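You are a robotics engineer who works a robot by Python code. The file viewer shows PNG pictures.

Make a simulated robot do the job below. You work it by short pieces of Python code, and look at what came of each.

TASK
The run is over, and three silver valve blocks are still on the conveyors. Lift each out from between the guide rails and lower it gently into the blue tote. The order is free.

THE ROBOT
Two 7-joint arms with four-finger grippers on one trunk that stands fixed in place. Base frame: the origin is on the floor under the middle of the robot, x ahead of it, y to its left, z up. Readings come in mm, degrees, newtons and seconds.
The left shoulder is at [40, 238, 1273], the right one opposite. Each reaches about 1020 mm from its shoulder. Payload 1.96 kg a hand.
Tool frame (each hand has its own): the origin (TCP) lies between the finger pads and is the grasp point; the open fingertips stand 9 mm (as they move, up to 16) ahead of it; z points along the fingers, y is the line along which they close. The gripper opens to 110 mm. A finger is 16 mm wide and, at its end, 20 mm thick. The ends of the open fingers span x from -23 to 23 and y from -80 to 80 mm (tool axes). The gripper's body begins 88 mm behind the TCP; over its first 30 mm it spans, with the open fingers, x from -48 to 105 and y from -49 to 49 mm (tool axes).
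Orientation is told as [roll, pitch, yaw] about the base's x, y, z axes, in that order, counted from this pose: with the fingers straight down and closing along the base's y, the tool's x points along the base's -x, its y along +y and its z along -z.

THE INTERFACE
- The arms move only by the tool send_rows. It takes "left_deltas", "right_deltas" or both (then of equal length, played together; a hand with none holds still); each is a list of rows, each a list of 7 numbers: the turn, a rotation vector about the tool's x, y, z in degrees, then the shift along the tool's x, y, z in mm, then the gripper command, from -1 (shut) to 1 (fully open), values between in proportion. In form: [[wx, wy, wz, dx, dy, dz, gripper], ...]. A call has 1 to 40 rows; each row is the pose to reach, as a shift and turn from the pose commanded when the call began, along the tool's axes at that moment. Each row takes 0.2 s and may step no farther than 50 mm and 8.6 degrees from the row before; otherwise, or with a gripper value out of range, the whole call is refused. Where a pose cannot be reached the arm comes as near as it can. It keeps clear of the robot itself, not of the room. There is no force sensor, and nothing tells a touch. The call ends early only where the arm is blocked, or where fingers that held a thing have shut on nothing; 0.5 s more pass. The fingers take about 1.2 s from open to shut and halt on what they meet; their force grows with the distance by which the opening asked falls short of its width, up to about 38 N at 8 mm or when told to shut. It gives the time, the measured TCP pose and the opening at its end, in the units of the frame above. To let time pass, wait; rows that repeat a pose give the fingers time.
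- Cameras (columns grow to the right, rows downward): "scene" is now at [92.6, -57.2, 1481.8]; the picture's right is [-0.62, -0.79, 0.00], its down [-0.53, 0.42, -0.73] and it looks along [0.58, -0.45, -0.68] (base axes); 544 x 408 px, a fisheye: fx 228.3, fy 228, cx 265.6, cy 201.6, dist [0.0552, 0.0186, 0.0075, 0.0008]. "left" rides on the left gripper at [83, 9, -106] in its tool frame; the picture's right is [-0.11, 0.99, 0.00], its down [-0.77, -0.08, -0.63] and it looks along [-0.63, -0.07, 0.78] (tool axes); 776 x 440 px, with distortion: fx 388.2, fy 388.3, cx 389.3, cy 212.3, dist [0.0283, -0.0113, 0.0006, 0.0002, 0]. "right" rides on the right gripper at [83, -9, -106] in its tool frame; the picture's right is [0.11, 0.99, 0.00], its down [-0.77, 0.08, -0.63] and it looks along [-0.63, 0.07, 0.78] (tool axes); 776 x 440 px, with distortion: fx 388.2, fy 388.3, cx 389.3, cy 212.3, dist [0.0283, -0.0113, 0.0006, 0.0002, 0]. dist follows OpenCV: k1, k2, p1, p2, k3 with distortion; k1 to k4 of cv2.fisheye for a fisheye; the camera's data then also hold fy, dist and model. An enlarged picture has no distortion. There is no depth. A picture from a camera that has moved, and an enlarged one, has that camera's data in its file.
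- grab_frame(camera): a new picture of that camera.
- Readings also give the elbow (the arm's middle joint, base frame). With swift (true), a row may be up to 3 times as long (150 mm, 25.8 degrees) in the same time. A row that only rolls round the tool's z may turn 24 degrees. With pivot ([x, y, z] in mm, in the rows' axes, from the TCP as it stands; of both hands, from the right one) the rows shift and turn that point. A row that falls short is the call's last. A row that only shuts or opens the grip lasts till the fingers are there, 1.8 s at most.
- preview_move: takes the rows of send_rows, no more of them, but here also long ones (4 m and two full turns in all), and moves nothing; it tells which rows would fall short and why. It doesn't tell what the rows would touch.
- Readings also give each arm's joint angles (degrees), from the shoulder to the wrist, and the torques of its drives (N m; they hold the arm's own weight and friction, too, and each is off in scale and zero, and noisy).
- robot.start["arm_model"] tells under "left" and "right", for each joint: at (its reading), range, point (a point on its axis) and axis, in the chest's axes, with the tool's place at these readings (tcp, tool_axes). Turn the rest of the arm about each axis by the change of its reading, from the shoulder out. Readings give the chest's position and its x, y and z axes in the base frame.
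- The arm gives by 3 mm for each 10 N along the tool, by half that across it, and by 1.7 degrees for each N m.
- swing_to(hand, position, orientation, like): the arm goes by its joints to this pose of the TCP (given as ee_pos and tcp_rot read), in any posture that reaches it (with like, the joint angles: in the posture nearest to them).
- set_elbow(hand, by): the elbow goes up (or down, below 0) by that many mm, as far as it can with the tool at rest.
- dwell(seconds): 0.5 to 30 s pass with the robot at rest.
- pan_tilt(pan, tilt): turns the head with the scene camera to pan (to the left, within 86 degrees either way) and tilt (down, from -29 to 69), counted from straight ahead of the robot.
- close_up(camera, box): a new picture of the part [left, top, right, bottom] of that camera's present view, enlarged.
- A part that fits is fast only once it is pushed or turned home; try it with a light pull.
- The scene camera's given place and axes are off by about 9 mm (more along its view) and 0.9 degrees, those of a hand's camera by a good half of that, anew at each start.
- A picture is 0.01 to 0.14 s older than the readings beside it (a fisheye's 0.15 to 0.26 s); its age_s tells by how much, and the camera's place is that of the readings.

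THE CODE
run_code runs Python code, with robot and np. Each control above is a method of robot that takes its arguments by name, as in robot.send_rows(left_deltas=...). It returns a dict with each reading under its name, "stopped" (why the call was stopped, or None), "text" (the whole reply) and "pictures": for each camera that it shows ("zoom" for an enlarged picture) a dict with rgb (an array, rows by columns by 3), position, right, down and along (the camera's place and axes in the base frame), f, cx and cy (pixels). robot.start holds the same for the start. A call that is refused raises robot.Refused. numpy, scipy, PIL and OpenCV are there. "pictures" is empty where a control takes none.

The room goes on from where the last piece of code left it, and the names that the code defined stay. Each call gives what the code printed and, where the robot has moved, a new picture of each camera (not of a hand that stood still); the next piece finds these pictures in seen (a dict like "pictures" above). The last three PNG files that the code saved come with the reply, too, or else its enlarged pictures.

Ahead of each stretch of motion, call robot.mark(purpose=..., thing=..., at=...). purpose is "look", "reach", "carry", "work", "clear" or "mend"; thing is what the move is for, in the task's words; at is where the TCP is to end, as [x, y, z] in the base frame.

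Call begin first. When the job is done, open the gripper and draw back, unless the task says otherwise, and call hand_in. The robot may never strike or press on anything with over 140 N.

Request:
begin()

```text
The code runs in /workdir/runs/start0.
time: 0.0
left_ee_pos: [444.0, -44.9, 1228.8]
left_tcp_rot: [-0.2, 0.0, -26.6]
left_width: 110.0
left_joint angles: [113.7, 12.4, -89.3, 107.1, -100.5, 107.6, -146.4]
left_joint torques: [27.58, 1.71, 10.86, -4.2, -0.02, 0.02, 0.09]
left_elbow: [443.4, 301.5, 1448.2]
right_ee_pos: [474.6, -538.4, 1224.7]
right_tcp_rot: [0.0, 0.1, -26.8]
right_width: 110.2
right_joint angles: [97.0, -7.3, 70.7, 100.8, 25.9, 138.7, 57.4]
right_joint torques: [32.85, -1.65, -10.22, -5.15, -0.19, 0.02, -0.13]
right_elbow: [479.2, -213.9, 1336.3]
chest position: [0.7, 0.6, 1273.7]
chest axes: [[1.0, 0.0, 0.0], [0.0, 1.0, 0.0], [0.0, 0.0, 1.0]]
head pan, tilt: [-38.2, 42.8]
at 0 s; pictures: scene, right, left
```

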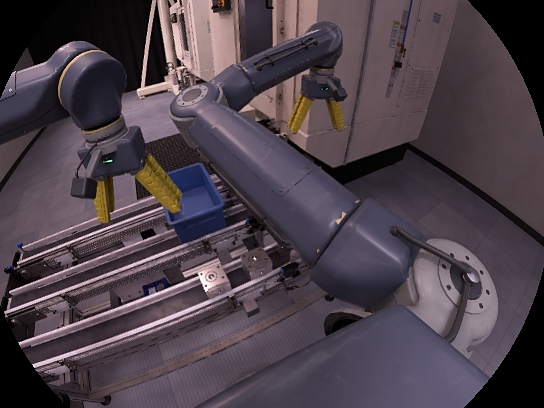

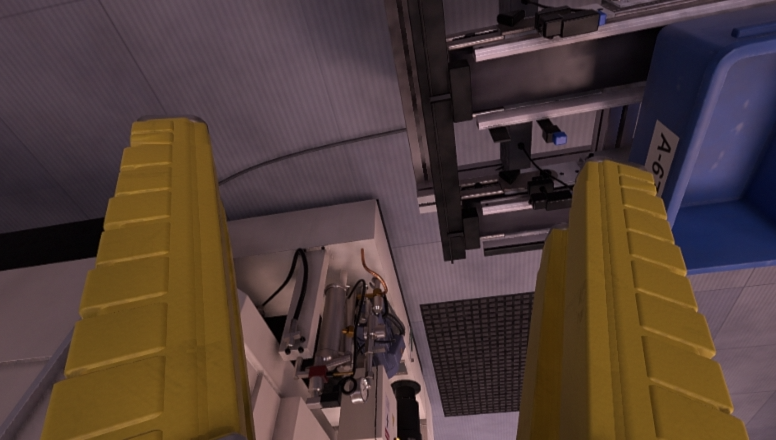

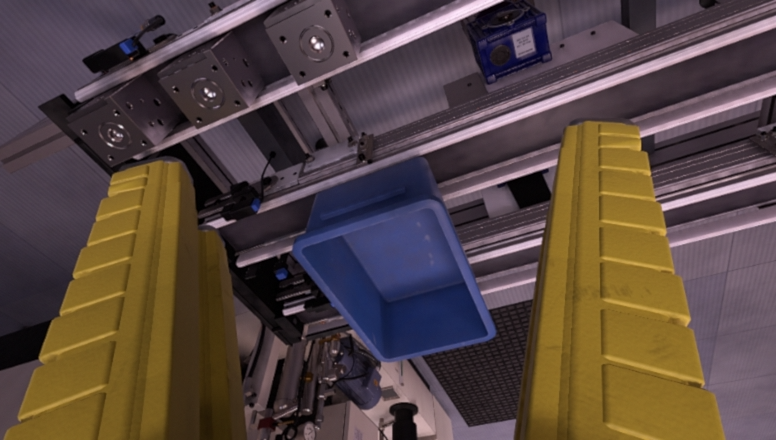

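```python
import numpy as np, cv2, json
from PIL import Image
S=robot.start
print(S.keys())
for k,v in S['pictures'].items():
    print(k,{a:(b if a!='rgb' else b.shape) for a,b in v.items()})
print(S['arm_model'])
r=robot.close_up(camera='scene',box=[130,140,330,330])
print({a:(b if a!='rgb' else b.shape) for a,b in r['pictures']['zoom'].items()})
z_sc=r['pictures']['zoom']
r=robot.close_up(camera='left',box=[40,0,400,200])
z_l1=r['pictures']['zoom']
r=robot.close_up(camera='left',box=[240,120,560,380])
z_l2=r['pictures']['zoom']
```

```text
dict_keys(['stopped', 'text', 'time', 'left_ee_pos', 'left_tcp_rot', 'left_width', 'left_joint angles', 'left_joint torques', 'left_elbow', 'right_ee_pos', 'right_tcp_rot', 'right_width', 'right_joint angles', 'right_joint torques', 'right_elbow', 'chest position', 'chest axes', 'head pan, tilt', 'pictures', 'arm_model'])
scene {'position': array([  92.6,  -57.2, 1481.8]), 'right': array([-0.6186, -0.7857,  0.    ]), 'down': array([-0.5343,  0.4206, -0.7332]), 'along': array([ 0.5761, -0.4536, -0.68  ]), 'f': 228.3, 'cx': 265.6, 'cy': 201.6, 'fy': 228.0, 'dist': array([0.0552, 0.0186, 0.0075, 0.0008]), 'model': 'fisheye', 'age_s': 0.197, 'rgb': (408, 544, 3)}
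right {'position': array([ 397.1, -510. , 1329.3]), 'right': array([0.3523, 0.9359, 0.0011]), 'down': array([ 0.7267, -0.2743,  0.6297]), 'along': array([ 0.5896, -0.221 , -0.7768]), 'f': 388.2, 'cx': 389.3, 'cy': 212.3, 'fy': 388.3, 'dist': array([ 0.0283, -0.0113,  0.0006,  0.0002,  0.    ]), 'model': 'radial', 'age_s': 0.017, 'rgb': (440, 776, 3)}
left {'position': array([ 375.6,    2.2, 1334.6]), 'right': array([ 0.5413,  0.8409, -0.0022]), 'down': array([ 0.654 , -0.4194,  0.6295]), 'along': array([ 0.5284, -0.3422, -0.777 ]), 'f': 388.2, 'cx': 389.3, 'cy': 212.3, 'fy': 388.3, 'dist': array([ 0.0283, -0.0113,  0.0006,  0.0002,  0.    ]), 'model': 'radial', 'age_s': 0.019, 'rgb': (440, 776, 3)}
{'left': {'at': [113.73, 12.42, -89.27, 107.1, -100.47, 107.61, -146.45], 'range': [[-66.0, 170.0], [-23.0, 147.0], [-147.0, 147.0], [2.0, 144.0], [-164.0, 164.0], [-164.0, 164.0], [-172.0, 172.0]], 'point': [[40.0, 161.1, 0.0], [40.0, 238.3, 0.0], [158.7, 266.9, 52.2], [442.0, 301.2, 177.1], [463.4, 189.0, 188.1], [444.8, -43.8, 183.1], [444.7, -43.9, 128.1]], 'axis': [[0.0, -1.0, 0.0], [-0.4024, 0.0, 0.9155], [-0.894, -0.2151, -0.393], [0.4048, -0.0124, -0.9143], [0.0797, 0.9966, 0.0217], [0.7518, 0.4309, 0.4991], [0.0006, 0.0016, 1.0]], 'slides': [False, False, False, False, False, False, False], 'tcp': [444.6, -44.2, -44.8], 'tool_axes': [[-0.8936, 0.4488, -0.0002], [0.4488, 0.8936, -0.0017], [-0.0006, -0.0016, -1.0]]}, 'right': {'at': [97.05, -7.29, 70.71, 100.81, 25.89, 138.67, 57.36], 'range': [[-66.0, 170.0], [-23.0, 147.0], [-147.0, 147.0], [2.0, 144.0], [-164.0, 164.0], [-164.0, 164.0], [-172.0, 172.0]], 'point': [[40.0, -161.1, 0.0], [40.0, -238.3, 0.0], [170.7, -221.5, 16.2], [478.2, -213.1, 65.2], [498.9, -318.5, 105.8], [473.7, -538.8, 179.0], [473.7, -538.9, 124.0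]], 'axis': [[0.0, -1.0, 0.0], [0.1227, 0.0, -0.9924], [0.9844, 0.1269, 0.1217], [0.1575, -0.3277, -0.9316], [-0.1077, -0.9434, 0.3137], [0.44, -0.7464, -0.4993], [0.0005, -0.0009, -1.0]], 'slides': [False, False, False, False, False, False, False], 'tcp': [473.8, -539.0, -48.8], 'tool_axes': [[-0.8923, 0.4515, -0.0009], [0.4515, 0.8923, -0.0006], [0.0005, -0.0009, -1.0]]}}
{'position': array([  92.6,  -57.2, 1481.8]), 'right': array([-0.6186, -0.7857,  0.    ]), 'down': array([-0.5343,  0.4206, -0.7332]), 'along': array([ 0.5761, -0.4536, -0.68  ]), 'f': 522.4, 'cx': 378.5, 'cy': 172.2, 'age_s': 0.197, 'rgb': (544, 544, 3)}
at 0 s; pictures: 002_zoom.png, 003_zoom.png, 004_zoom.png
```

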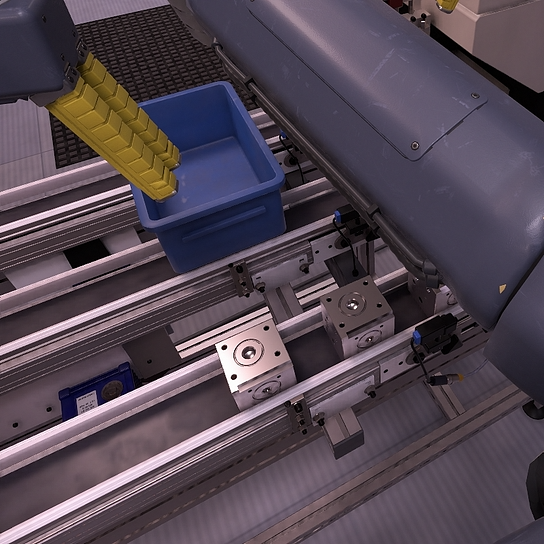

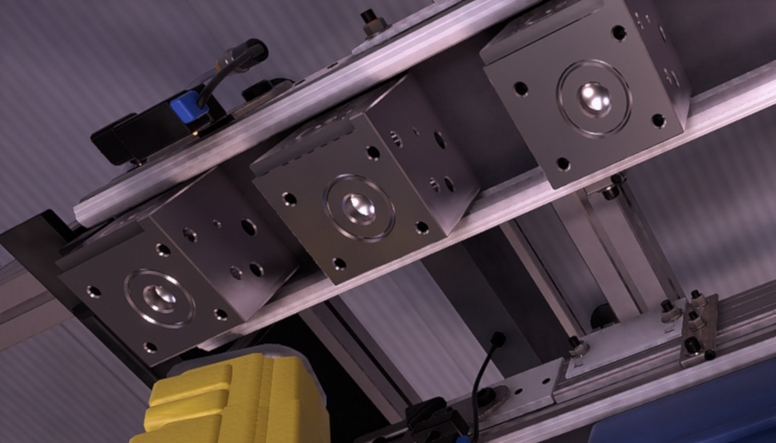

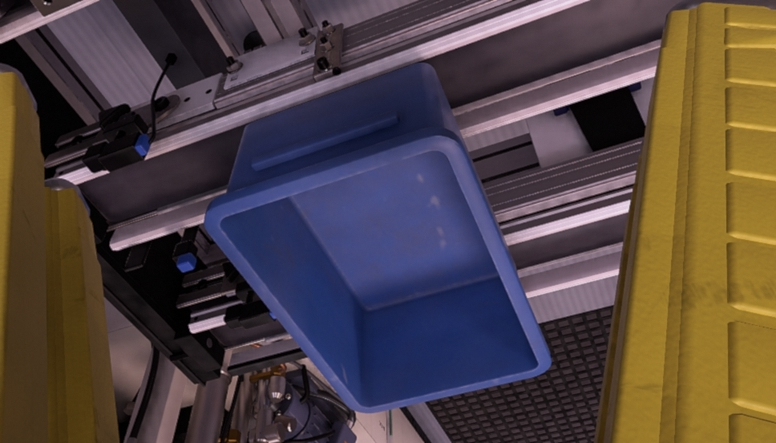

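```python
def meta(p): return {a:b for a,b in p.items() if a!='rgb'}
def ray(p,uv):
    uv=np.array(uv,float).reshape(1,1,2)
    K=np.array([[p['f'],0,p['cx']],[0,p.get('fy',p['f']),p['cy']],[0,0,1.]])
    if p.get('model')=='fisheye':
        n=cv2.fisheye.undistortPoints(uv,K,np.array(p['dist']))[0,0]
    elif 'dist' in p:
        n=cv2.undistortPoints(uv,K,np.array(p['dist']))[0,0]
    else:
        n=np.array([(uv[0,0,0]-p['cx'])/p['f'],(uv[0,0,1]-p['cy'])/p['f']])
    d=n[0]*np.array(p['right'])+n[1]*np.array(p['down'])+np.array(p['along'])
    return np.array(p['position'],float),d/np.linalg.norm(d)
def tri(*obs):
    A=np.zeros((3,3));b=np.zeros(3);rs=[]
    for p,uv in obs:
        o,d=ray(p,uv);M=np.eye(3)-np.outer(d,d);A+=M;b+=M@o;rs.append((o,M))
    X=np.linalg.solve(A,b)
    return X,[float(np.linalg.norm(M@(X-o))) for o,M in rs]
def onz(p,uv,z):
    o,d=ray(p,uv);return o+d*(z-o[2])/d[2]
def proj(p,X):
    X=np.array(X,float).reshape(-1,3)-np.array(p['position'])
    c=np.stack([X@np.array(p['right']),X@np.array(p['down']),X@np.array(p['along'])],1)
    K=np.array([[p['f'],0,p['cx']],[0,p.get('fy',p['f']),p['cy']],[0,0,1.]])
    if p.get('model')=='fisheye':
        return cv2.fisheye.projectPoints(c.reshape(-1,1,3),np.zeros(3),np.zeros(3),K,np.array(p['dist']))[0].reshape(-1,2)
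    return cv2.projectPoints(c.reshape(-1,1,3),np.zeros(3),np.zeros(3),K,np.array(p.get('dist',np.zeros(5))))[0].reshape(-1,2)
print(meta(z_l1));print(meta(z_l2))
z_sb=robot.close_up(camera='scene',box=[190,225,300,305])['pictures']['zoom']
z_st=robot.close_up(camera='scene',box=[145,150,245,250])['pictures']['zoom']
z_rt=robot.close_up(camera='right',box=[430,0,776,290])['pictures']['zoom']
for z in (z_sb,z_st,z_rt): print(meta(z),z['rgb'].shape)
```

```text
{'position': array([ 375.6,    2.2, 1334.6]), 'right': array([ 0.5413,  0.8409, -0.0022]), 'down': array([ 0.654 , -0.4194,  0.6295]), 'along': array([ 0.5284, -0.3422, -0.777 ]), 'f': 848.7, 'cx': 752.4, 'cy': 465.1, 'age_s': 0.019}
{'position': array([ 375.6,    2.2, 1334.6]), 'right': array([ 0.5413,  0.8409, -0.0022]), 'down': array([ 0.654 , -0.4194,  0.6295]), 'along': array([ 0.5284, -0.3422, -0.777 ]), 'f': 663.5, 'cx': 369.9, 'cy': 157.4, 'age_s': 0.019}
{'position': array([  92.6,  -57.2, 1481.8]), 'right': array([-0.6186, -0.7857,  0.    ]), 'down': array([-0.5343,  0.4206, -0.7332]), 'along': array([ 0.5761, -0.4536, -0.68  ]), 'f': 1039.7, 'cx': 376.6, 'cy': -39.9, 'age_s': 0.197} (544, 544, 3)
{'position': array([  92.6,  -57.2, 1481.8]), 'right': array([-0.6186, -0.7857,  0.    ]), 'down': array([-0.5343,  0.4206, -0.7332]), 'along': array([ 0.5761, -0.4536, -0.68  ]), 'f': 1108.5, 'cx': 643.8, 'cy': 280.7, 'age_s': 0.197} (544, 544, 3)
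{'position': array([ 397.1, -510. , 1329.3]), 'right': array([0.3523, 0.9359, 0.0011]), 'down': array([ 0.7267, -0.2743,  0.6297]), 'along': array([ 0.5896, -0.221 , -0.7768]), 'f': 595.7, 'cx': 167.6, 'cy': 323.4, 'age_s': 0.017} (443, 776, 3)
at 0 s; pictures: 005_zoom.png, 006_zoom.png, 007_zoom.png
```

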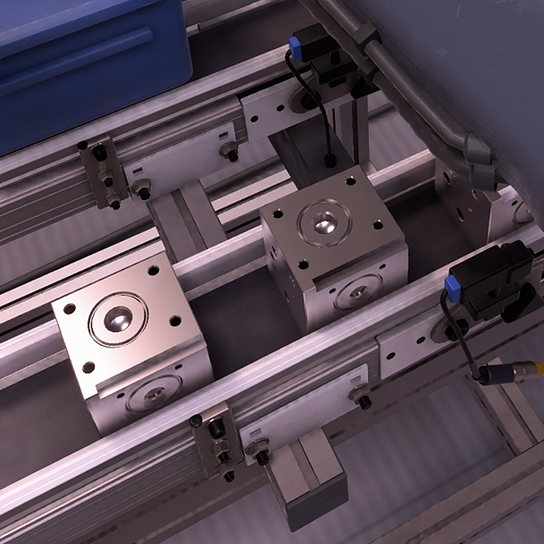

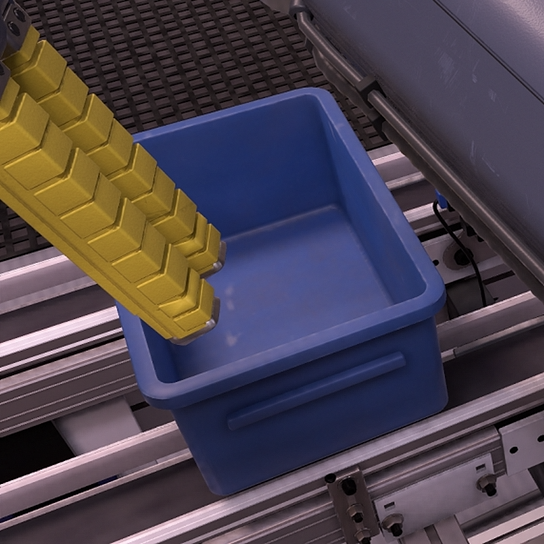

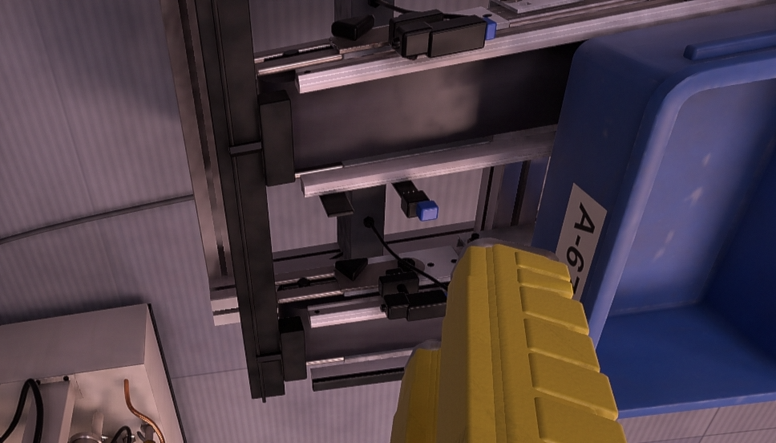

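```python
np.set_printoptions(precision=1,suppress=True)
pairs={'A_fl':((69,309),(658,121)),'A_fr':((153,270),(563,164)),'A_nr':((175,321),(520,89)),'A_nl':((89,367),(619,32)),
'B_fl':((278,213),(422,228)),'B_fr':((350,181),(339,264)),'B_nr':((378,225),(290,199)),'B_nl':((304,265),(373,153))}
for k,(a,b) in pairs.items():
    print(k,*tri((z_sb,a),(z_l1,b)))
# tote
print('tote nl',*tri((z_st,(150,396)),(z_l2,(455,137))))
print('tote nr',*tri((z_st,(443,301)),(z_l2,(207,213))))
print('tote fr',*tri((z_st,(326,89)),(z_l2,(355,411))))
print('tote nr r-l',*tri((z_rt,(672,85)),(z_l2,(209,213))))
print('floor fr',*tri((z_st,(336,205)),(z_l2,(364,310))), *tri((z_rt,(703,303)),(z_l2,(364,310))))
print('spot',*tri((z_st,(232,339)),(z_l2,(434,201))),*tri((z_st,(230,303)),(z_l2,(441,233))))
print('rib l',*tri((z_st,(230,424)),(z_l2,(397,119))))
print('rib r',*tri((z_st,(403,360)),(z_l2,(253,166))),*tri((z_rt,(688,52)),(z_l2,(253,166))))
print('sensor2',*tri((z_rt,(428,211)),(z_l2,(186,262))))
print('rail end',*tri((z_rt,(303,186)),(z_l2,(111,241))))
```

```text
A_fl [ 461.6 -109.6  894. ] [1.7340426074602688, 1.7340426074603175]
A_fr [ 451.5 -162.5  897.3] [1.9414568594912696, 1.941456859491204]
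A_nr [ 412.2 -155.7  898.7] [1.7908626154148024, 1.7908626154147413]
A_nl [ 419.2 -101.3  895.5] [0.6724409555636838, 0.6724409555636663]
B_fl [ 435.8 -246.6  901.3] [2.473164862906448, 2.4731648629066174]
B_fr [ 425.  -297.4  905.1] [2.997895261833704, 2.99789526183354]
B_nr [ 387.1 -291.2  903.9] [2.4317303688709964, 2.4317303688711496]
B_nl [ 394.3 -238.1  901. ] [2.3280121225750556, 2.328012122574994]
tote nl [ 647.3 -100.6  957.1] [2.442126199787927, 2.442126199787924]
tote nr [ 595.3 -283.4  974. ] [4.9305069471787775, 4.930506947178883]
tote fr [ 863.3 -331.1  985.4] [6.460020391493721, 6.460020391493441]
tote nr r-l [ 596.8 -280.9  982.8] [1.3235960387667847, 1.323596038766812]
floor fr [ 854.  -314.6  877.9] [6.265736003292093, 6.2657360032921074] [ 758.4 -246.9  989.1] [9.88758090926201, 9.887580909262125]
spot [ 779.  -182.7  852.9] [4.715637798405473, 4.715637798405367] [ 821.1 -198.4  852.4] [5.435761389682002, 5.43576138968196]
rib l [ 633.2 -138.   919.4] [5.054729179291985, 5.054729179291925]
rib r [ 600.5 -250.3  934.9] [5.424021217924471, 5.424021217924263] [ 600.7 -249.5  945. ] [1.0664566880830921, 1.0664566880833757]
sensor2 [ 677.7 -398.5  912.4] [1.5475084979085039, 1.547508497908297]
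rail end [ 645.5 -482.6  868.5] [2.2692710564994476, 2.2692710564993996]
at 0 s; pictures: none, as the robot has not moved
```

```python
z_sl=robot.close_up(camera='scene',box=[0,190,200,390])['pictures']['zoom']
z_lC=robot.close_up(camera='left',box=[35,65,215,185])['pictures']['zoom']
z_lA=robot.close_up(camera='left',box=[150,0,390,136])['pictures']['zoom']
for z in (z_sl,z_lC,z_lA): print(meta(z),z['rgb'].shape)
```

```text
{'position': array([  92.6,  -57.2, 1481.8]), 'right': array([-0.6, -0.8,  0. ]), 'down': array([-0.5,  0.4, -0.7]), 'along': array([ 0.6, -0.5, -0.7]), 'f': 244.7, 'cx': 524.7, 'cy': 19.0, 'age_s': 0.197} (544, 544, 3)
{'position': array([ 375.6,    2.2, 1334.6]), 'right': array([ 0.5,  0.8, -0. ]), 'down': array([ 0.7, -0.4,  0.6]), 'along': array([ 0.5, -0.3, -0.8]), 'f': 1442.6, 'cx': 1357.8, 'cy': 543.2, 'age_s': 0.019} (443, 776, 3)
{'position': array([ 375.6,    2.2, 1334.6]), 'right': array([ 0.5,  0.8, -0. ]), 'down': array([ 0.7, -0.4,  0.6]), 'along': array([ 0.5, -0.3, -0.8]), 'f': 1266.1, 'cx': 773.5, 'cy': 688.5, 'age_s': 0.019} (443, 776, 3)
at 0 s; pictures: 008_zoom.png, 009_zoom.png, 010_zoom.png
```

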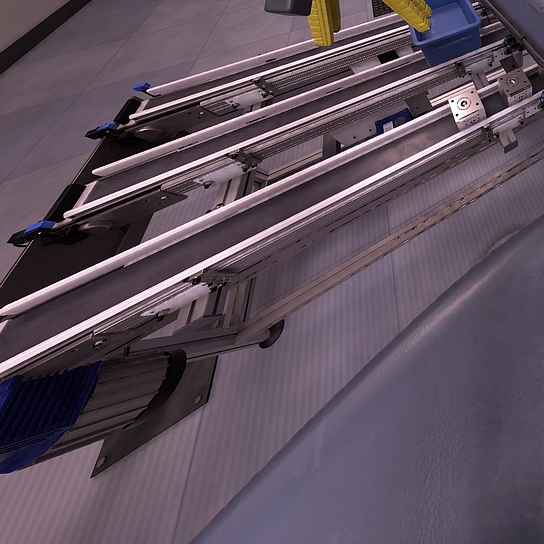

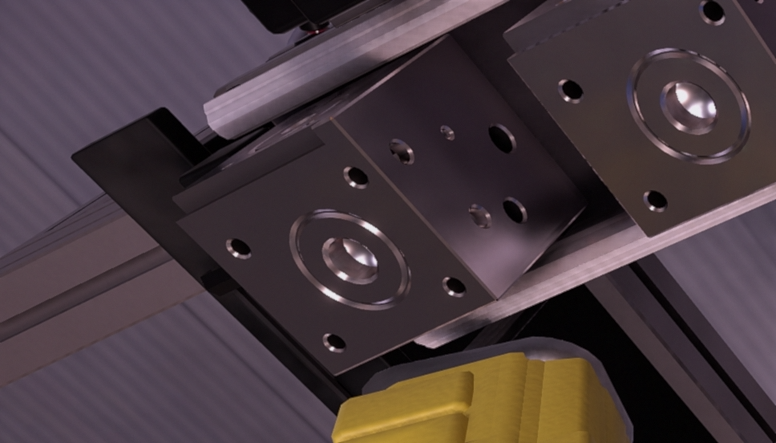

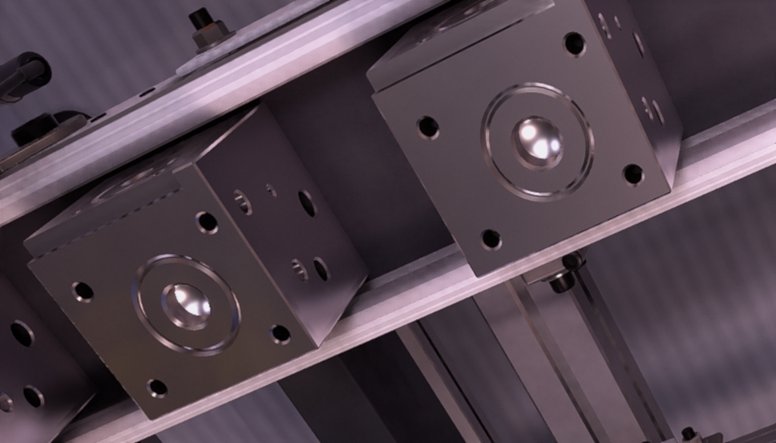

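```python
from scipy.optimize import least_squares
from scipy.spatial.transform import Rotation as Rot
def corr(p,c):
    q=dict(p);R=np.stack([p['right'],p['down'],p['along']],1)
    q['position']=np.array(p['position'])+R@c[:3]
    R2=R@Rot.from_rotvec(np.radians(c[3:])).as_matrix()
    q['right'],q['down'],q['along']=R2.T
    return q
OBS={}
def add(n,cam,p,uv,s=1.0): OBS.setdefault(n,[]).append((cam,p,np.array(uv,float),s))
for k,(a,b) in pairs.items():
    add(k,'scene',z_sb,a);add(k,'left',z_l1,b)
for k,uv in {'C_nl':(356,177),'C_nr':(238,248),'C_fl':(455,287),'C_fr':(334,343)}.items(): add(k,'left',z_lC,uv)
add('spot1','scene',z_st,(232,339),2);add('spot1','left',z_l2,(434,201),2);add('spot1','right',z_rt,(706,160),2)
add('spot2','scene',z_st,(230,303),2);add('spot2','left',z_l2,(441,233),2);add('spot2','right',z_rt,(697,191),2)
add('ribl','scene',z_st,(230,424),3);add('ribl','left',z_l2,(397,119),3)
add('ribr','scene',z_st,(403,360),3);add('ribr','left',z_l2,(253,166),3);add('ribr','right',z_rt,(688,52),3)
add('tnr','scene',z_st,(440,300),4);add('tnr','left',z_l2,(210,216),4);add('tnr','right',z_rt,(672,87),4)
add('sens2','right',z_rt,(428,211),2);add('sens2','left',z_l2,(186,262),2)
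add('sens1','right',z_rt,(490,28),2);add('sens1','left',z_l2,(143,146),2);add('sens1','scene',z_sb,(296,48),3)
add('railend','right',z_rt,(303,186),3);add('railend','left',z_l2,(111,241),3)
CAMS=['scene','left','right']
def BA(level=None,verbose=True):
    names=list(OBS)
    X0=[]
    for n in names:
        o=OBS[n]
        X0.append(tri(*[(p,uv) for c,p,uv,s in o])[0] if len(o)>1 else onz(o[0][1],o[0][2],900))
    lv=[i for i,n in enumerate(names) if n[:2] in('A_','B_','C_')]
    def res(x):
        C=x[:18].reshape(3,6);zt=x[18];X=x[19:].reshape(-1,3);r=[]
        for i,c in enumerate(CAMS):
            k=1 if c=='scene' else 0.55
            r+=list(C[i]/(k*np.array([4.5,4.5,7,.52,.52,.52])))
        for n,Xi in zip(names,X):
            for c,p,uv,s in OBS[n]:
                r+=list((proj(corr(p,C[CAMS.index(c)]),Xi)[0]-uv)/s)
        r+=list((X[lv,2]-zt)/0.4)
        return np.array(r)
    s=least_squares(res,np.r_[np.zeros(18),900,np.ravel(X0)],loss='soft_l1',f_scale=2)
    cov=np.linalg.inv(s.jac.T@s.jac);sd=np.sqrt(np.diag(cov))
    C=dict(zip(CAMS,s.x[:18].reshape(3,6)));P=dict(zip(names,s.x[19:].reshape(-1,3)))
    if verbose:
        print('cost',s.cost,'zt',s.x[18],sd[18])
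        for c in C: print(c,np.round(C[c],2).tolist())
        for i,n in enumerate(names): print(n,P[n],sd[19+3*i:22+3*i])
    return C,P,s.x[18]
CC,P,ZT=BA()
L=lambda p:corr(p,CC['left']);Rr=lambda p:corr(p,CC['right']);Sc=lambda p:corr(p,CC['scene'])
print('A corners',[onz(L(z_lA),uv,ZT) for uv in [(373,95),(477,277),(672,191)]])
print('B corners',[onz(L(z_lA),uv,ZT) for uv in [(27,264),(150,420),(317,347),(194,162)]])
print('C corners',[onz(L(z_lC),uv,ZT) for uv in [(178,221),(333,375),(497,299),(333,119)]])
def drop(p,top,uv):
    o,d=ray(p,uv);t=((top-o)[:2]@d[:2])/(d[:2]@d[:2]);return o+t*d
print('B bottom',drop(L(z_lA),onz(L(z_lA),(317,347),ZT),(368,275)),drop(L(z_lA),onz(L(z_lA),(194,162),ZT),(260,102)))
print('C bottom',drop(L(z_lC),onz(L(z_lC),(497,299),ZT),(586,205)),drop(L(z_lC),onz(L(z_lC),(333,119),ZT),(449,35)))
```

```text
cost 51.97205019896424 zt 916.6339575851575 6.881914283166072
scene [-3.81, -6.7, 3.39, 0.14, -0.42, -0.28]
left [1.16, -1.28, 6.8, 0.14, 0.14, -0.76]
right [-1.69, -0.81, -10.79, -0.11, 0.14, 0.91]
A_fl [ 458.9 -105.1  916.6] [3.7 3.1 6.9]
A_fr [ 451.  -156.5  916.6] [3.6 3.2 6.9]
A_nr [ 413.7 -150.7  916.6] [3.4 3.2 6.9]
A_nl [419.  -97.8 916.6] [3.4 3.1 6.9]
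B_fl [ 438.1 -239.1  916.6] [3.5 3.7 6.9]
B_fr [ 429.3 -290.4  916.7] [3.5 4.2 6.9]
B_nr [ 392.1 -284.1  916.6] [3.4 4.1 6.9]
B_nl [ 398.1 -231.1  916.5] [3.3 3.7 6.9]
C_nl [ 375.  -362.6  916.6] [3.4 5.  6.9]
C_nr [ 369.9 -416.3  916.6] [3.6 5.7 6.9]
C_fl [ 415.3 -369.5  916.6] [3.6 5.  6.9]
C_fr [ 407.3 -422.   916.6] [3.7 5.7 6.9]
spot1 [ 748.8 -168.8  887.4] [7.2 3.7 7.9]
spot2 [ 774.2 -179.6  899.6] [7.7 3.8 7.8]
ribl [ 617.3 -128.8  946.8] [ 8.2  3.9 10.5]
ribr [ 600.4 -241.6  947.9] [5.  3.8 6.7]
tnr [ 598.5 -273.4  985.8] [5.  4.  6.3]
sens2 [ 681.2 -393.2  911.7] [5.4 3.9 6.9]
sens1 [ 562.2 -336.7  901. ] [4.4 3.9 6.7]
railend [ 649.3 -478.7  865.8] [5.7 4.6 8.3]
A corners [array([ 398. , -158.5,  916.6]), array([ 458.1, -168.6,  916.6]), array([469.5, -97.6, 916.6])]
B corners [array([ 376. , -292.3,  916.6]), array([ 436.2, -302.5,  916.6]), array([ 447.8, -231.5,  916.6]), array([ 382.7, -220.1,  916.6])]
C corners [array([ 354.4, -423.6,  916.6]), array([ 414.8, -433.7,  916.6]), array([ 425.3, -361.7,  916.6]), array([ 360. , -351.8,  916.6])]
B bottom [ 448.1 -231.4  849.7] [ 381.6 -220.1  850. ]
C bottom [ 425.2 -361.7  848.3] [ 359.6 -351.8  846.6]
at 0 s; pictures: none, as the robot has not moved
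```

```python
OBS.pop('spot1');OBS.pop('spot2')
CC,P,ZT=BA()
for n in OBS:
    print(n,[(c,(proj(corr(p,CC[c]),P[n])[0]-uv)) for c,p,uv,s in OBS[n]])
print('A corners',[onz(L(z_lA),uv,ZT) for uv in [(373,95),(477,277),(672,191)]])
print('B corners',[onz(L(z_lA),uv,ZT) for uv in [(27,264),(150,420),(317,347),(194,162)]])
print('C corners',[onz(L(z_lC),uv,ZT) for uv in [(178,221),(333,375),(497,299),(333,119)]])
print('B bottom',drop(L(z_lA),onz(L(z_lA),(317,347),ZT),(368,275)),drop(L(z_lA),onz(L(z_lA),(194,162),ZT),(260,102)))
print('floor fr',*tri((Sc(z_st),(336,205)),(L(z_l2),(364,310))))
z_lt=robot.close_up(camera='left',box=[280,145,510,370])['pictures']['zoom']
z_rt2=robot.close_up(camera='right',box=[610,0,776,290])['pictures']['zoom']
for n,z in (('lt',z_lt),('rt2',z_rt2),('st',z_st)):
    print(meta(z),z['rgb'].shape)
    im=(255*(z['rgb']/255.)**0.7).astype(np.uint8)
    Image.fromarray(im).resize((im.shape[1]*2,im.shape[0]*2),Image.BICUBIC).save(n+'.png')
```

```text
cost 4.504578020330102 zt 912.0527034145387 5.897352430738402
scene [-1.49, -2.44, -5.47, 0.5, -0.06, 0.36]
left [-0.03, 0.1, 2.48, 0.01, 0.09, -0.14]
right [-0.24, -0.82, -0.77, 0.11, -0.01, -0.03]
A_fl [ 459.9 -106.7  912.1] [3.  2.8 5.9]
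A_fr [ 451.2 -159.   912.1] [3.  2.8 5.9]
A_nr [ 413.3 -152.6  912.1] [2.8 2.8 5.9]
A_nl [419.1 -98.8 912. ] [2.8 2.7 5.9]
B_fl [ 437.2 -242.9  912. ] [3.  3.2 5.9]
B_fr [ 427.7 -295.   912.1] [3.  3.6 5.9]
B_nr [ 389.9 -288.   912. ] [2.8 3.5 5.9]
B_nl [ 396.5 -234.3  912. ] [2.8 3.2 5.9]
C_nl [ 371.8 -367.6  912.1] [2.9 4.3 5.9]
C_nr [ 366.1 -421.9  912.1] [3.  4.8 5.9]
C_fl [ 412.7 -375.1  912.1] [3.  4.4 5.9]
C_fr [ 404.1 -428.2  912.1] [3.1 4.9 5.9]
ribl [ 622.3 -133.   942.2] [ 8.1  3.7 10.4]
ribr [ 600.8 -247.7  943.5] [3.9 3.1 5.2]
tnr [ 598.  -279.8  982.5] [3.9 3.2 5. ]
sens2 [ 678.2 -397.7  910.8] [4.7 3.3 5.9]
sens1 [ 561.4 -342.7  897.5] [3.5 3.1 5.5]
railend [ 646.3 -482.2  866.6] [5.1 4.1 7.6]
A_fl [('scene', array([ 0.3, -0.3])), ('left', array([ 0.3, -0.2]))]
A_fr [('scene', array([0.1, 0.3])), ('left', array([0. , 0.2]))]
A_nr [('scene', array([ 0.3, -0.2])), ('left', array([ 0.3, -0.2]))]
A_nl [('scene', array([-0.5,  0.7])), ('left', array([-0.5,  0.6]))]
B_fl [('scene', array([-0.1,  0.3])), ('left', array([-0.1,  0.2]))]
B_fr [('scene', array([0.7, 0. ])), ('left', array([ 0.5, -0.1]))]
B_nr [('scene', array([-0.3, -0. ])), ('left', array([-0.2,  0. ]))]
B_nl [('scene', array([-0.5, -0.6])), ('left', array([-0.3, -0.3]))]
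C_nl [('left', array([-0., -0.]))]
C_nr [('left', array([-0., -0.]))]
C_fl [('left', array([-0., -0.]))]
C_fr [('left', array([-0., -0.]))]
ribl [('scene', array([ 0.5, -1.5])), ('left', array([ 0.7, -1.7]))]
ribr [('scene', array([ 1.5, -1. ])), ('left', array([ 1.3, -1.2])), ('right', array([0.4, 0.2]))]
tnr [('scene', array([ 0.2, -1.1])), ('left', array([ 0.1, -1.5])), ('right', array([0.1, 0.3]))]
sens2 [('right', array([-0.1, -0.2])), ('left', array([0.1, 0.2]))]
sens1 [('right', array([-0.2, -0.2])), ('left', array([-0.1,  0.1])), ('scene', array([-1. , -0.2]))]
railend [('right', array([-0.2, -0.5])), ('left', array([0.3, 0.6]))]
A corners [array([ 397.2, -160.4,  912.1]), array([ 458.4, -171.3,  912.1]), array([470.8, -99.1, 912.1])]
B corners [array([ 373.4, -296.2,  912.1]), array([ 434.7, -307.4,  912.1]), array([ 447.2, -235.3,  912.1]), array([ 381. , -222.9,  912.1])]
C corners [array([ 350.3, -429.1,  912.1]), array([ 411.6, -440.2,  912.1]), array([ 423. , -367.3,  912.1]), array([ 356.6, -356.4,  912.1])]
B bottom [ 448.  -235.1  843.4] [ 380.1 -222.9  843.5]
floor fr [ 854.  -312.7  886.6] [0.55182383762049, 0.5518238376206266]
{'position': array([ 375.6,    2.2, 1334.6]), 'right': array([ 0.5,  0.8, -0. ]), 'down': array([ 0.7, -0.4,  0.6]), 'along': array([ 0.5, -0.3, -0.8]), 'f': 766.6, 'cx': 376.8, 'cy': 132.7, 'age_s': 0.019} (443, 776, 3)
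{'position': array([ 397.1, -510. , 1329.3]), 'right': array([0.4, 0.9, 0. ]), 'down': array([ 0.7, -0.3,  0.6]), 'along': array([ 0.6, -0.2, -0.8]), 'f': 599.3, 'cx': 164.0, 'cy': 323.7, 'age_s': 0.017} (443, 776, 3)
{'position': array([  92.6,  -57.2, 1481.8]), 'right': array([-0.6, -0.8,  0. ]), 'down': array([-0.5,  0.4, -0.7]), 'along': array([ 0.6, -0.5, -0.7]), 'f': 1108.5, 'cx': 643.8, 'cy': 280.7, 'age_s': 0.197} (544, 544, 3)
at 0 s; pictures: lt.png, rt2.png, st.png
```

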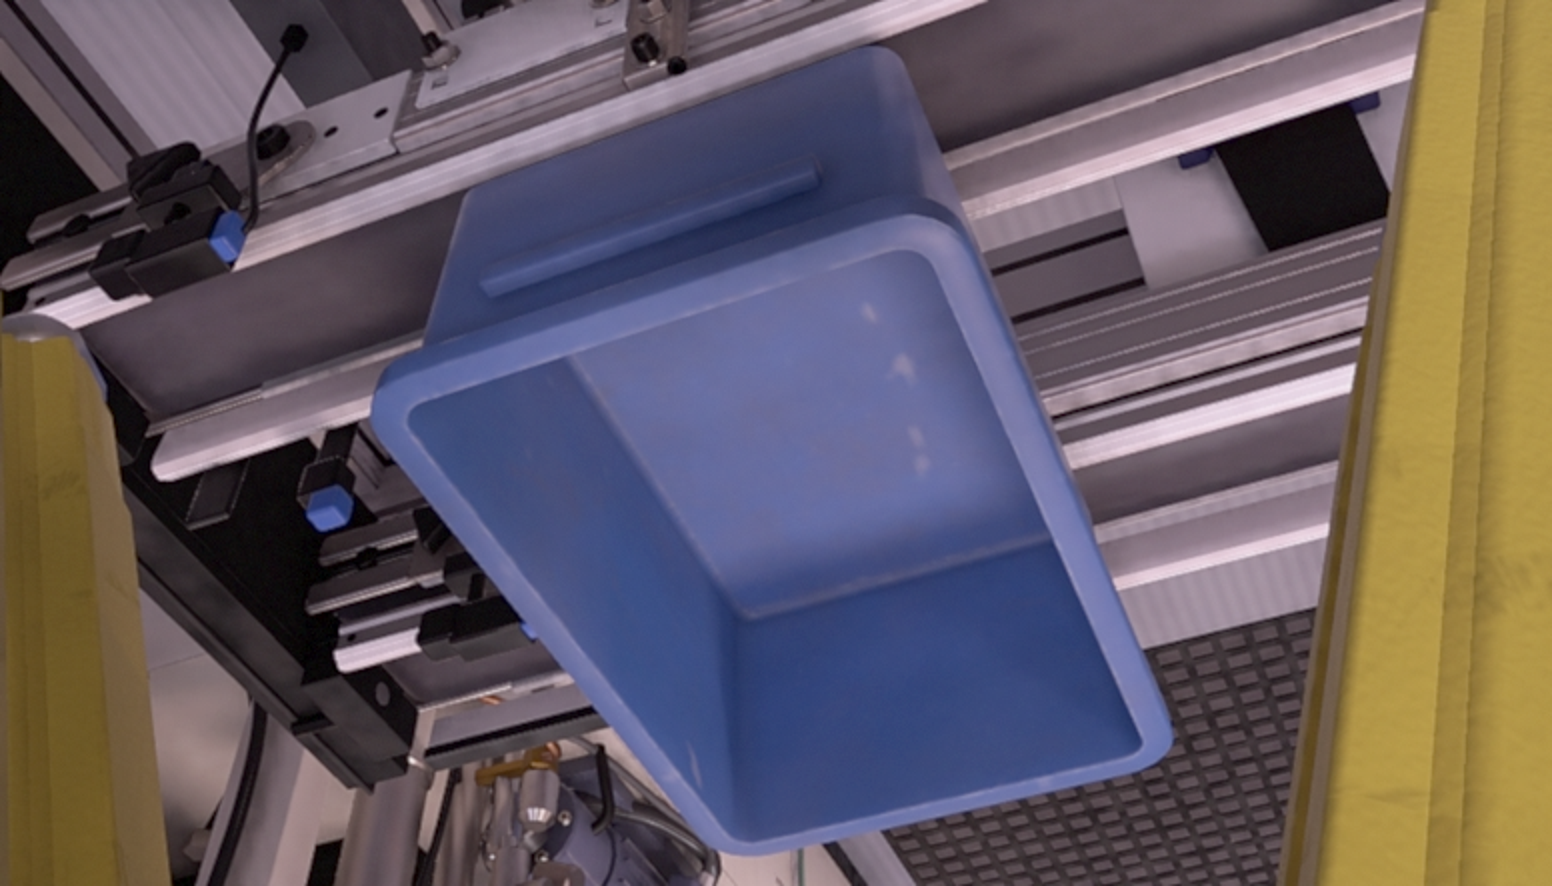

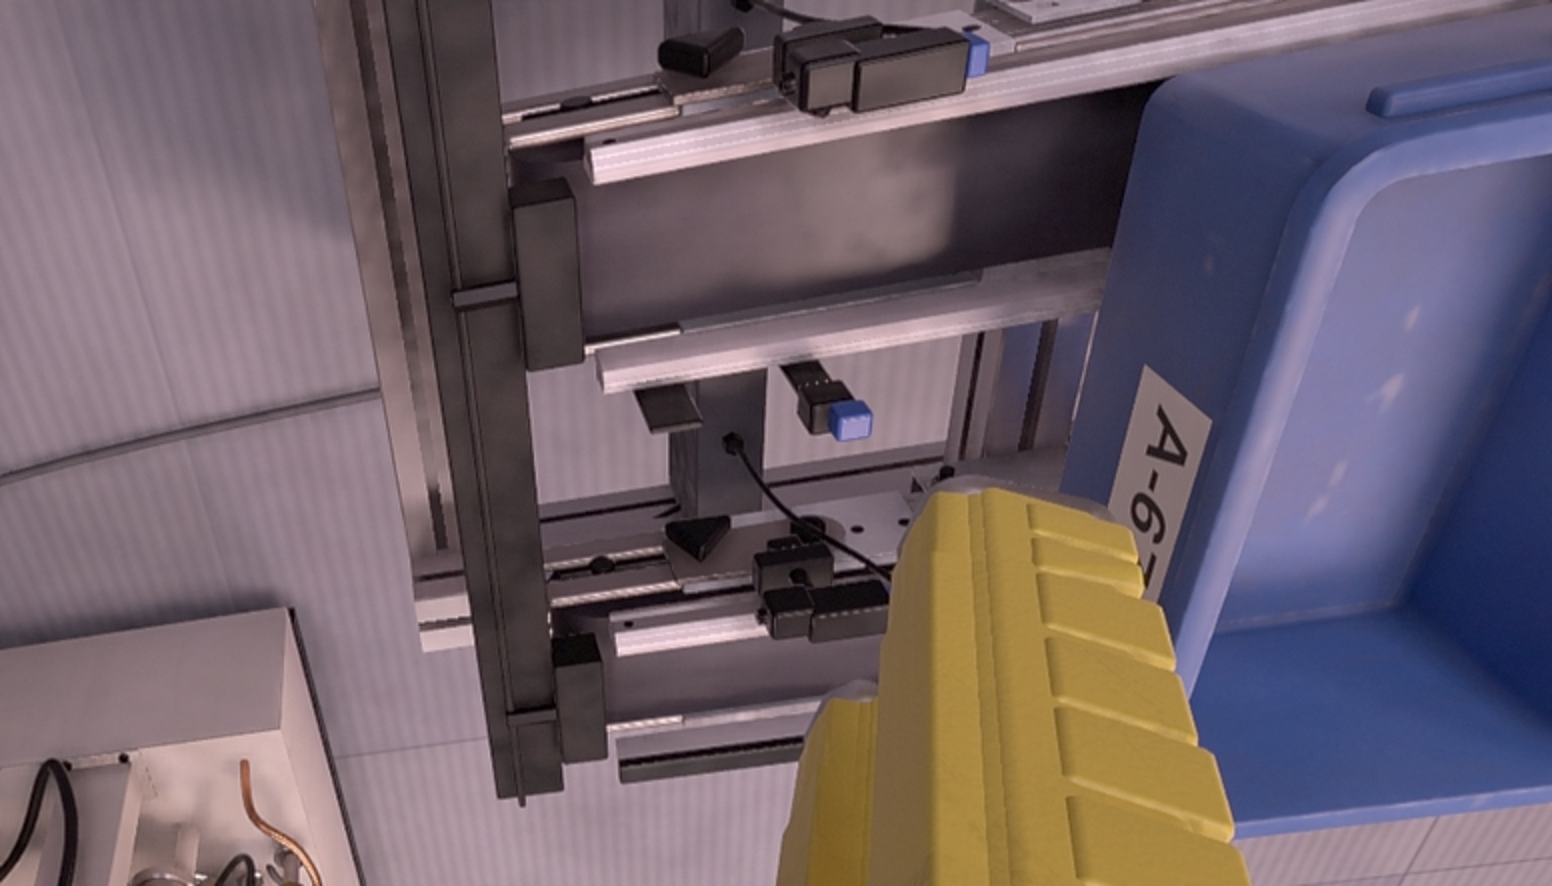

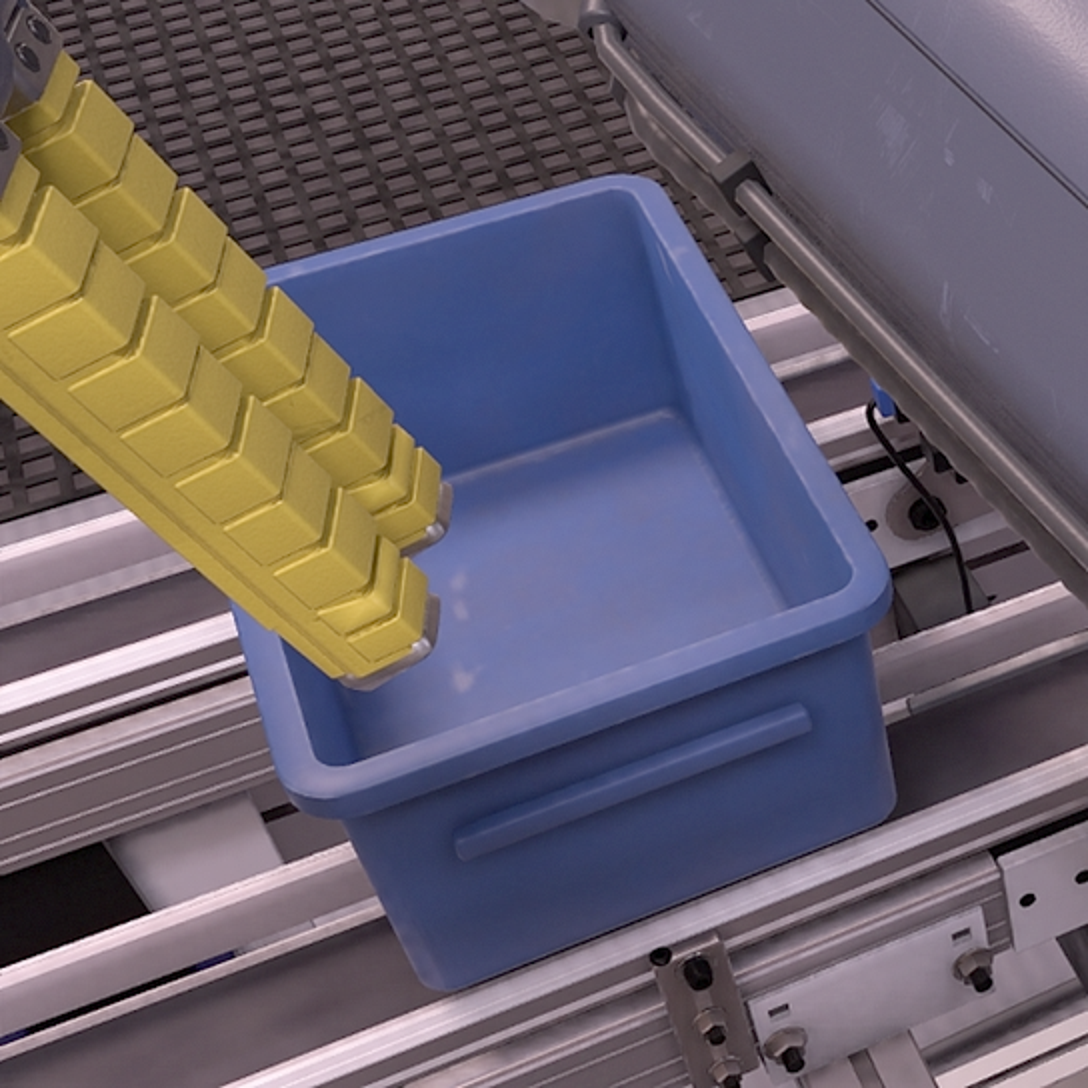

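```python
h=lambda u,v:((u+.5)/2-.5,(v+.5)/2-.5)
add('sp0','left',z_lt,h(869,311),1.5);add('sp0','right',z_rt2,h(1412,317),1.5)
for n,a,b,c in [('sp1',(903,366),(1393,385),(463,680)),('sp2',(916,436),(1337,475),(461,607)),('sp3',(922,464),(1317,503),(458,581))]:
    add(n,'left',z_lt,h(*a),1.5);add(n,'right',z_rt2,h(*b),1.5);add(n,'scene',z_st,h(*c),1.5)
add('in_nr','left',z_lt,h(410,411),2);add('in_nr','right',z_rt2,h(1372,198),2);add('in_nr','scene',z_st,h(851,582),2)
add('in_nl','left',z_lt,h(920,253),2);add('in_nl','scene',z_st,h(325,764),2)
add('in_fr','left',z_lt,h(738,838),2);add('in_fr','scene',z_st,h(628,192),2)
add('h1','left',z_lt,h(381,112));add('h1','scene',z_st,h(1027,899))
add('h2','left',z_lt,h(331,131));add('h2','scene',z_st,h(1083,877));add('h2','right',z_rt2,h(971,28),1.5)
CC,P,ZT=BA()
zr=np.mean([P[k][2] for k in('in_nr','in_nl','in_fr')]);zf=np.mean([P['sp%d'%i][2] for i in range(4)])
print('rim z',zr,'floor z',zf)
print('rim inner',[onz(L(z_lt),h(*uv),zr) for uv in [(410,411),(920,253),(1140,750),(738,838)]])
print('near edge',[onz(L(z_lt),h(*uv),zr) for uv in [(450,392),(860,258)]])
print('left edge',[onz(L(z_lt),h(*uv),zr) for uv in [(950,305),(1125,705)]])
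print('right edge',[onz(L(z_lt),h(*uv),zr) for uv in [(430,450),(705,805)]])
print('far edge',[onz(L(z_lt),h(*uv),zr) for uv in [(780,836),(1110,762)]])
print('floor edges',[onz(L(z_lt),h(*uv),zf) for uv in [(572,358),(725,596),(780,610),(1045,539)]],onz(Rr(z_rt2),h(1405,605),zf),onz(Rr(z_rt2),h(1540,290),zf))
```

```text
cost 24.41159256386117 zt 915.8369595655427 5.785777577382122
scene [-5.09, -3.4, 3.86, 0.17, -0.24, 0.44]
left [0.72, -0.9, 4.44, 0.06, 0.24, -0.05]
right [-1.69, -0.52, -7.56, 0.08, 0.04, -0.15]
A_fl [ 459.8 -103.5  915.8] [3.1 2.8 5.8]
A_fr [ 451.3 -154.9  915.8] [3.1 2.8 5.8]
A_nr [ 413.9 -148.7  915.9] [2.9 2.8 5.8]
A_nl [419.7 -95.8 915.8] [3.  2.8 5.8]
B_fl [ 437.4 -237.3  915.8] [3.1 3.1 5.8]
B_fr [ 428.  -288.4  915.9] [3.1 3.5 5.8]
B_nr [ 390.9 -281.6  915.8] [3.  3.4 5.8]
B_nl [ 397.4 -228.9  915.8] [2.9 3.1 5.8]
C_nl [ 373.2 -359.8  915.8] [3.  4.1 5.8]
C_nr [ 367.6 -413.   915.8] [3.1 4.6 5.8]
C_fl [ 413.4 -367.2  915.8] [3.1 4.1 5.8]
C_fr [ 405.  -419.2  915.8] [3.2 4.6 5.8]
ribl [ 620.9 -129.8  943.4] [7.9 3.6 9.9]
ribr [ 599.7 -243.4  943.5] [4.3 3.1 5.7]
tnr [ 597.2 -275.3  981.9] [4.3 3.2 5.4]
sens2 [ 679.1 -395.3  908.4] [5.  3.4 6.3]
sens1 [ 561.1 -339.1  895.5] [3.9 3.1 5.9]
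railend [ 647.9 -481.3  862. ] [5.4 4.3 7.9]
sp0 [ 731.6 -170.8  875.2] [5.6 3.1 6.6]
sp1 [ 763.2 -173.   876.2] [5.9 3.1 6.7]
sp2 [ 802.9 -188.6  875.5] [6.4 3.2 6.8]
sp3 [ 818.  -194.1  875.3] [6.6 3.2 6.9]
in_nr [ 604.7 -269.8  986.4] [4.  2.9 5. ]
in_nl [ 630.7 -104.1  990.7] [6. 3. 7.]
in_fr [ 859.2 -313.7  990.1] [10.7  5.5  7.9]
h1 [ 580.4 -303.2  819.8] [4.5 3.8 7.5]
h2 [ 571.6 -319.2  830.4] [4.1 3.4 6.7]
rim z 989.0423467658502 floor z 875.5775782132798
rim inner [array([ 601.7, -268. ,  989. ]), array([ 631.9, -104.6,  989. ]), array([ 892.2, -150.8,  989. ]), array([ 861.1, -314.9,  989. ])]
near edge [array([ 602.1, -252.3,  989. ]), array([ 624.3, -119.9,  989. ])]
left edge [array([ 653.7, -106.5,  989. ]), array([ 862.3, -143.7,  989. ])]
right edge [array([ 618.3, -273.9,  989. ]), array([ 833.6, -312.8,  989. ])]
far edge [array([ 869.1, -299.6,  989. ]), array([ 893.4, -163.8,  989. ])]
floor edges [array([ 688.4, -283.3,  875.6]), array([ 845.7, -313.2,  875.6]), array([ 868.1, -297.1,  875.6]), array([ 889.6, -171.3,  875.6])] [ 895.1 -147.6  875.6] [ 736.7 -125.3  875.6]
at 0 s; pictures: none, as the robot has not moved
```

```python
OBS['h2'].pop();add('h1','right',z_rt2,h(971,28),1.5)
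CC,P,ZT=BA()
for n in OBS:
    print(n,[(c,(proj(corr(p,CC[c]),P[n])[0]-uv)) for c,p,uv,s in OBS[n]])
yaw=-10.2
def lane(X,yaw=yaw):
    return Rot.from_euler('z',-yaw,degrees=True).apply(X)
def unl(X,yaw=yaw):
    return Rot.from_euler('z',yaw,degrees=True).apply(X)
def report():
    zr=np.mean([P[k][2] for k in('in_nr','in_nl','in_fr')]);zf=np.mean([P['sp%d'%i][2] for i in range(4)])
    print('rim z',zr,'floor z',zf,' (lane coords below)')
    print('near edge',lane([onz(L(z_lt),h(*uv),zr) for uv in [(450,392),(860,258)]]))
    print('left edge',lane([onz(L(z_lt),h(*uv),zr) for uv in [(950,305),(1125,705)]]))
    print('right edge',lane([onz(L(z_lt),h(*uv),zr) for uv in [(430,450),(705,805)]]))
    print('far edge',lane([onz(L(z_lt),h(*uv),zr) for uv in [(780,836),(1110,762)]]))
    print('floor edges',lane([onz(L(z_lt),h(*uv),zf) for uv in [(572,358),(725,596),(780,610),(1045,539)]]+[onz(Rr(z_rt2),h(1405,605),zf),onz(Rr(z_rt2),h(1540,290),zf)]))
    print('A corners',lane([onz(L(z_lA),uv,ZT) for uv in [(373,95),(477,277),(672,191)]]))
    print('B corners',lane([onz(L(z_lA),uv,ZT) for uv in [(27,264),(150,420),(317,347),(194,162)]]))
    print('C corners',lane([onz(L(z_lC),uv,ZT) for uv in [(178,221),(333,375),(497,299),(333,119)]]))
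    print('B bottom',drop(L(z_lA),onz(L(z_lA),(317,347),ZT),(368,275)),drop(L(z_lA),onz(L(z_lA),(194,162),ZT),(260,102)))
    print({k:lane(P[k]) for k in ('sens1','sens2','railend')})
report()
```

```text
cost 6.9317654135473825 zt 910.1963458834143 5.122521269130325
scene [-1.39, -5.8, -3.82, 0.18, -0.1, 0.27]
left [0.51, -0.31, 3.3, -0.04, 0.08, -0.13]
right [-0.58, -1.27, -1.76, 0.03, 0.04, -0.02]
A_fl [ 460.8 -106.8  910.2] [2.9 2.6 5.1]
A_fr [ 452.1 -159.2  910.2] [2.8 2.6 5.1]
A_nr [ 414.1 -152.9  910.2] [2.7 2.5 5.1]
A_nl [420.  -98.9 910.2] [2.7 2.6 5.1]
B_fl [ 438.1 -243.3  910.2] [2.8 2.7 5.1]
B_fr [ 428.5 -295.6  910.3] [2.8 2.9 5.1]
B_nr [ 390.7 -288.6  910.2] [2.7 2.9 5.1]
B_nl [ 397.2 -234.7  910.1] [2.7 2.7 5.1]
C_nl [ 372.5 -368.4  910.2] [2.8 3.5 5.1]
C_nr [ 366.8 -422.9  910.2] [2.9 3.9 5.1]
C_fl [ 413.5 -376.   910.2] [2.9 3.5 5.1]
C_fr [ 404.9 -429.3  910.2] [2.9 3.9 5.1]
ribl [ 623.9 -133.2  939.6] [7.7 3.5 9.7]
ribr [ 600.5 -247.   943.5] [3.8 2.8 5.1]
tnr [ 597.8 -279.1  982.4] [3.9 2.9 4.9]
sens2 [ 678.5 -397.1  910.8] [4.6 3.2 5.8]
sens1 [ 561.5 -342.1  897.2] [3.5 2.9 5.4]
railend [ 646.7 -481.8  866.4] [5.  4.1 7.4]
sp0 [ 733.2 -173.6  874.7] [5.1 2.9 6. ]
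sp1 [ 764.3 -176.   875.6] [5.4 2.9 6.1]
sp2 [ 803.8 -191.7  875.3] [5.8 3.  6.2]
sp3 [ 818.8 -197.2  875.2] [6.  3.  6.2]
in_nr [ 605.4 -273.4  986.6] [3.5 2.6 4.4]
in_nl [ 633.4 -106.8  988.1] [5.8 2.9 6.7]
in_fr [ 865.7 -319.9  987.5] [10.4  5.4  7.6]
h1 [ 583.7 -310.9  812.4] [3.7 2.9 6.2]
h2 [ 579.7 -334.3  812. ] [4.1 3.5 6.8]
A_fl [('scene', array([ 0.3, -0.4])), ('left', array([ 0.2, -0.3]))]
A_fr [('scene', array([0. , 0.2])), ('left', array([0. , 0.1]))]
A_nr [('scene', array([ 0.3, -0.2])), ('left', array([ 0.2, -0.2]))]
A_nl [('scene', array([-0.6,  0.7])), ('left', array([-0.5,  0.6]))]
B_fl [('scene', array([-0.1,  0.1])), ('left', array([-0.1,  0.1]))]
B_fr [('scene', array([ 0.8, -0.1])), ('left', array([ 0.6, -0.2]))]
B_nr [('scene', array([-0.2,  0. ])), ('left', array([-0.1,  0. ]))]
B_nl [('scene', array([-0.5, -0.5])), ('left', array([-0.3, -0.3]))]
C_nl [('left', array([-0.,  0.]))]
C_nr [('left', array([ 0., -0.]))]
C_fl [('left', array([ 0., -0.]))]
C_fr [('left', array([ 0., -0.]))]
ribl [('scene', array([ 0.6, -2. ])), ('left', array([ 0.9, -2.2]))]
ribr [('scene', array([ 0.8, -1.8])), ('left', array([ 0.9, -1.9])), ('right', array([ 0.1, -0. ]))]
tnr [('scene', array([-0.4, -1.7])), ('left', array([-0.2, -2.1])), ('right', array([-0.1,  0.1]))]
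sens2 [('right', array([-0. , -0.1])), ('left', array([0.1, 0.1]))]
sens1 [('right', array([-0.2, -0. ])), ('left', array([-0.3, -0.5])), ('scene', array([-1.4, -1.1]))]
railend [('right', array([-0.1, -0.4])), ('left', array([0.3, 0.5]))]
sp0 [('left', array([0.2, 0.4])), ('right', array([-0.1, -0.4]))]
sp1 [('left', array([-0.2, -0.5])), ('right', array([0.1, 0.4])), ('scene', array([-0. , -0.2]))]
sp2 [('left', array([-0.1,  0.6])), ('right', array([-0.2, -0.4])), ('scene', array([-0.2,  0.2]))]
sp3 [('left', array([-0.2, -0.6])), ('right', array([0.4, 1.2])), ('scene', array([0.3, 0.4]))]
in_nr [('left', array([0.7, 1.4])), ('right', array([-0.3, -1. ])), ('scene', array([0.2, 0.3]))]
in_nl [('left', array([ 0., -0.])), ('scene', array([ 0., -0.]))]
in_fr [('left', array([-0. , -0.3])), ('scene', array([-0.1, -0.3]))]
h1 [('left', array([-0.1,  0.5])), ('scene', array([-0. ,  0.4])), ('right', array([ 0.1, -0. ]))]
h2 [('left', array([-0. ,  0.2])), ('scene', array([-0. ,  0.2]))]
rim z 987.4264531441786 floor z 875.2025801635706  (lane coords below)
near edge [[ 639.9 -145.5  987.4]
 [ 638.    -9.6  987.4]]
left edge [[664.8   8.9 987.4]
 [878.9   9.1 987.4]]
right edge [[ 660.  -164.2  987.4]
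 [ 881.4 -164.5  987.4]]
far edge [[ 914.3 -145.   987.4]
 [ 913.5   -5.4  987.4]]
floor edges [[ 729.6 -160.2  875.2]
 [ 890.7 -161.8  875.2]
 [ 909.9 -142.   875.2]
 [ 908.3  -13.5  875.2]
 [ 908.2   10.2  875.2]
 [ 749.4    4.2  875.2]]
A corners [[420.1 -87.6 910.2]
 [482.5 -87.6 910.2]
 [481.9 -14.1 910.2]]
B corners [[ 420.7 -225.9  910.2]
 [ 483.2 -226.1  910.2]
 [ 482.8 -152.7  910.2]
 [ 415.2 -152.2  910.2]]
C corners [[ 421.5 -361.2  910.2]
 [ 484.  -361.3  910.2]
 [ 482.4 -287.3  910.2]
 [ 414.9 -288.3  910.2]]
B bottom [ 448.9 -235.6  841.5] [ 380.9 -223.3  841.6]
{'sens1': array([ 613.2, -237.2,  897.2]), 'sens2': array([ 738.1, -270.7,  910.8]), 'railend': array([ 721.8, -359.7,  866.4])}
at 0 s; pictures: none, as the robot has not moved
```

```python
for nm,uv in [('l2 near',(590,147)),('l2 near',(596,183)),('l2 far',(603,368)),('l2 far',(606,392)),('l3 near',(617,634)),('l3 near',(620,655)),('l3 far',(621,765)),('l3 far',(622,782)),('stop',(572,197)),('stop',(583,362)),('stop',(515,205)),('frame',(490,100)),('frame',(430,100))]:
    print(nm,lane(onz(Rr(z_rt2),h(*uv),870)))
z1=robot.close_up(camera='scene',box=[275,55,365,145])['pictures']['zoom']
z2=robot.close_up(camera='scene',box=[60,115,195,240])['pictures']['zoom']
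```

```text
l2 near [ 628.9 -360.5  870. ]
l2 near [ 642.5 -358.9  870. ]
l2 far [ 718.9 -359.2  870. ]
l2 far [ 730.2 -358.4  870. ]
l3 near [ 862.3 -357.8  870. ]
l3 near [ 876.  -356.8  870. ]
l3 far [ 953.3 -358.5  870. ]
l3 far [ 966.4 -358.4  870. ]
stop [ 646.1 -368.   870. ]
stop [ 714.7 -367.2  870. ]
stop [ 645.2 -389.5  870. ]
frame [ 606.  -395.2  870. ]
frame [ 602.1 -416.5  870. ]
at 0 s; pictures: 013_zoom.png, 014_zoom.png
```

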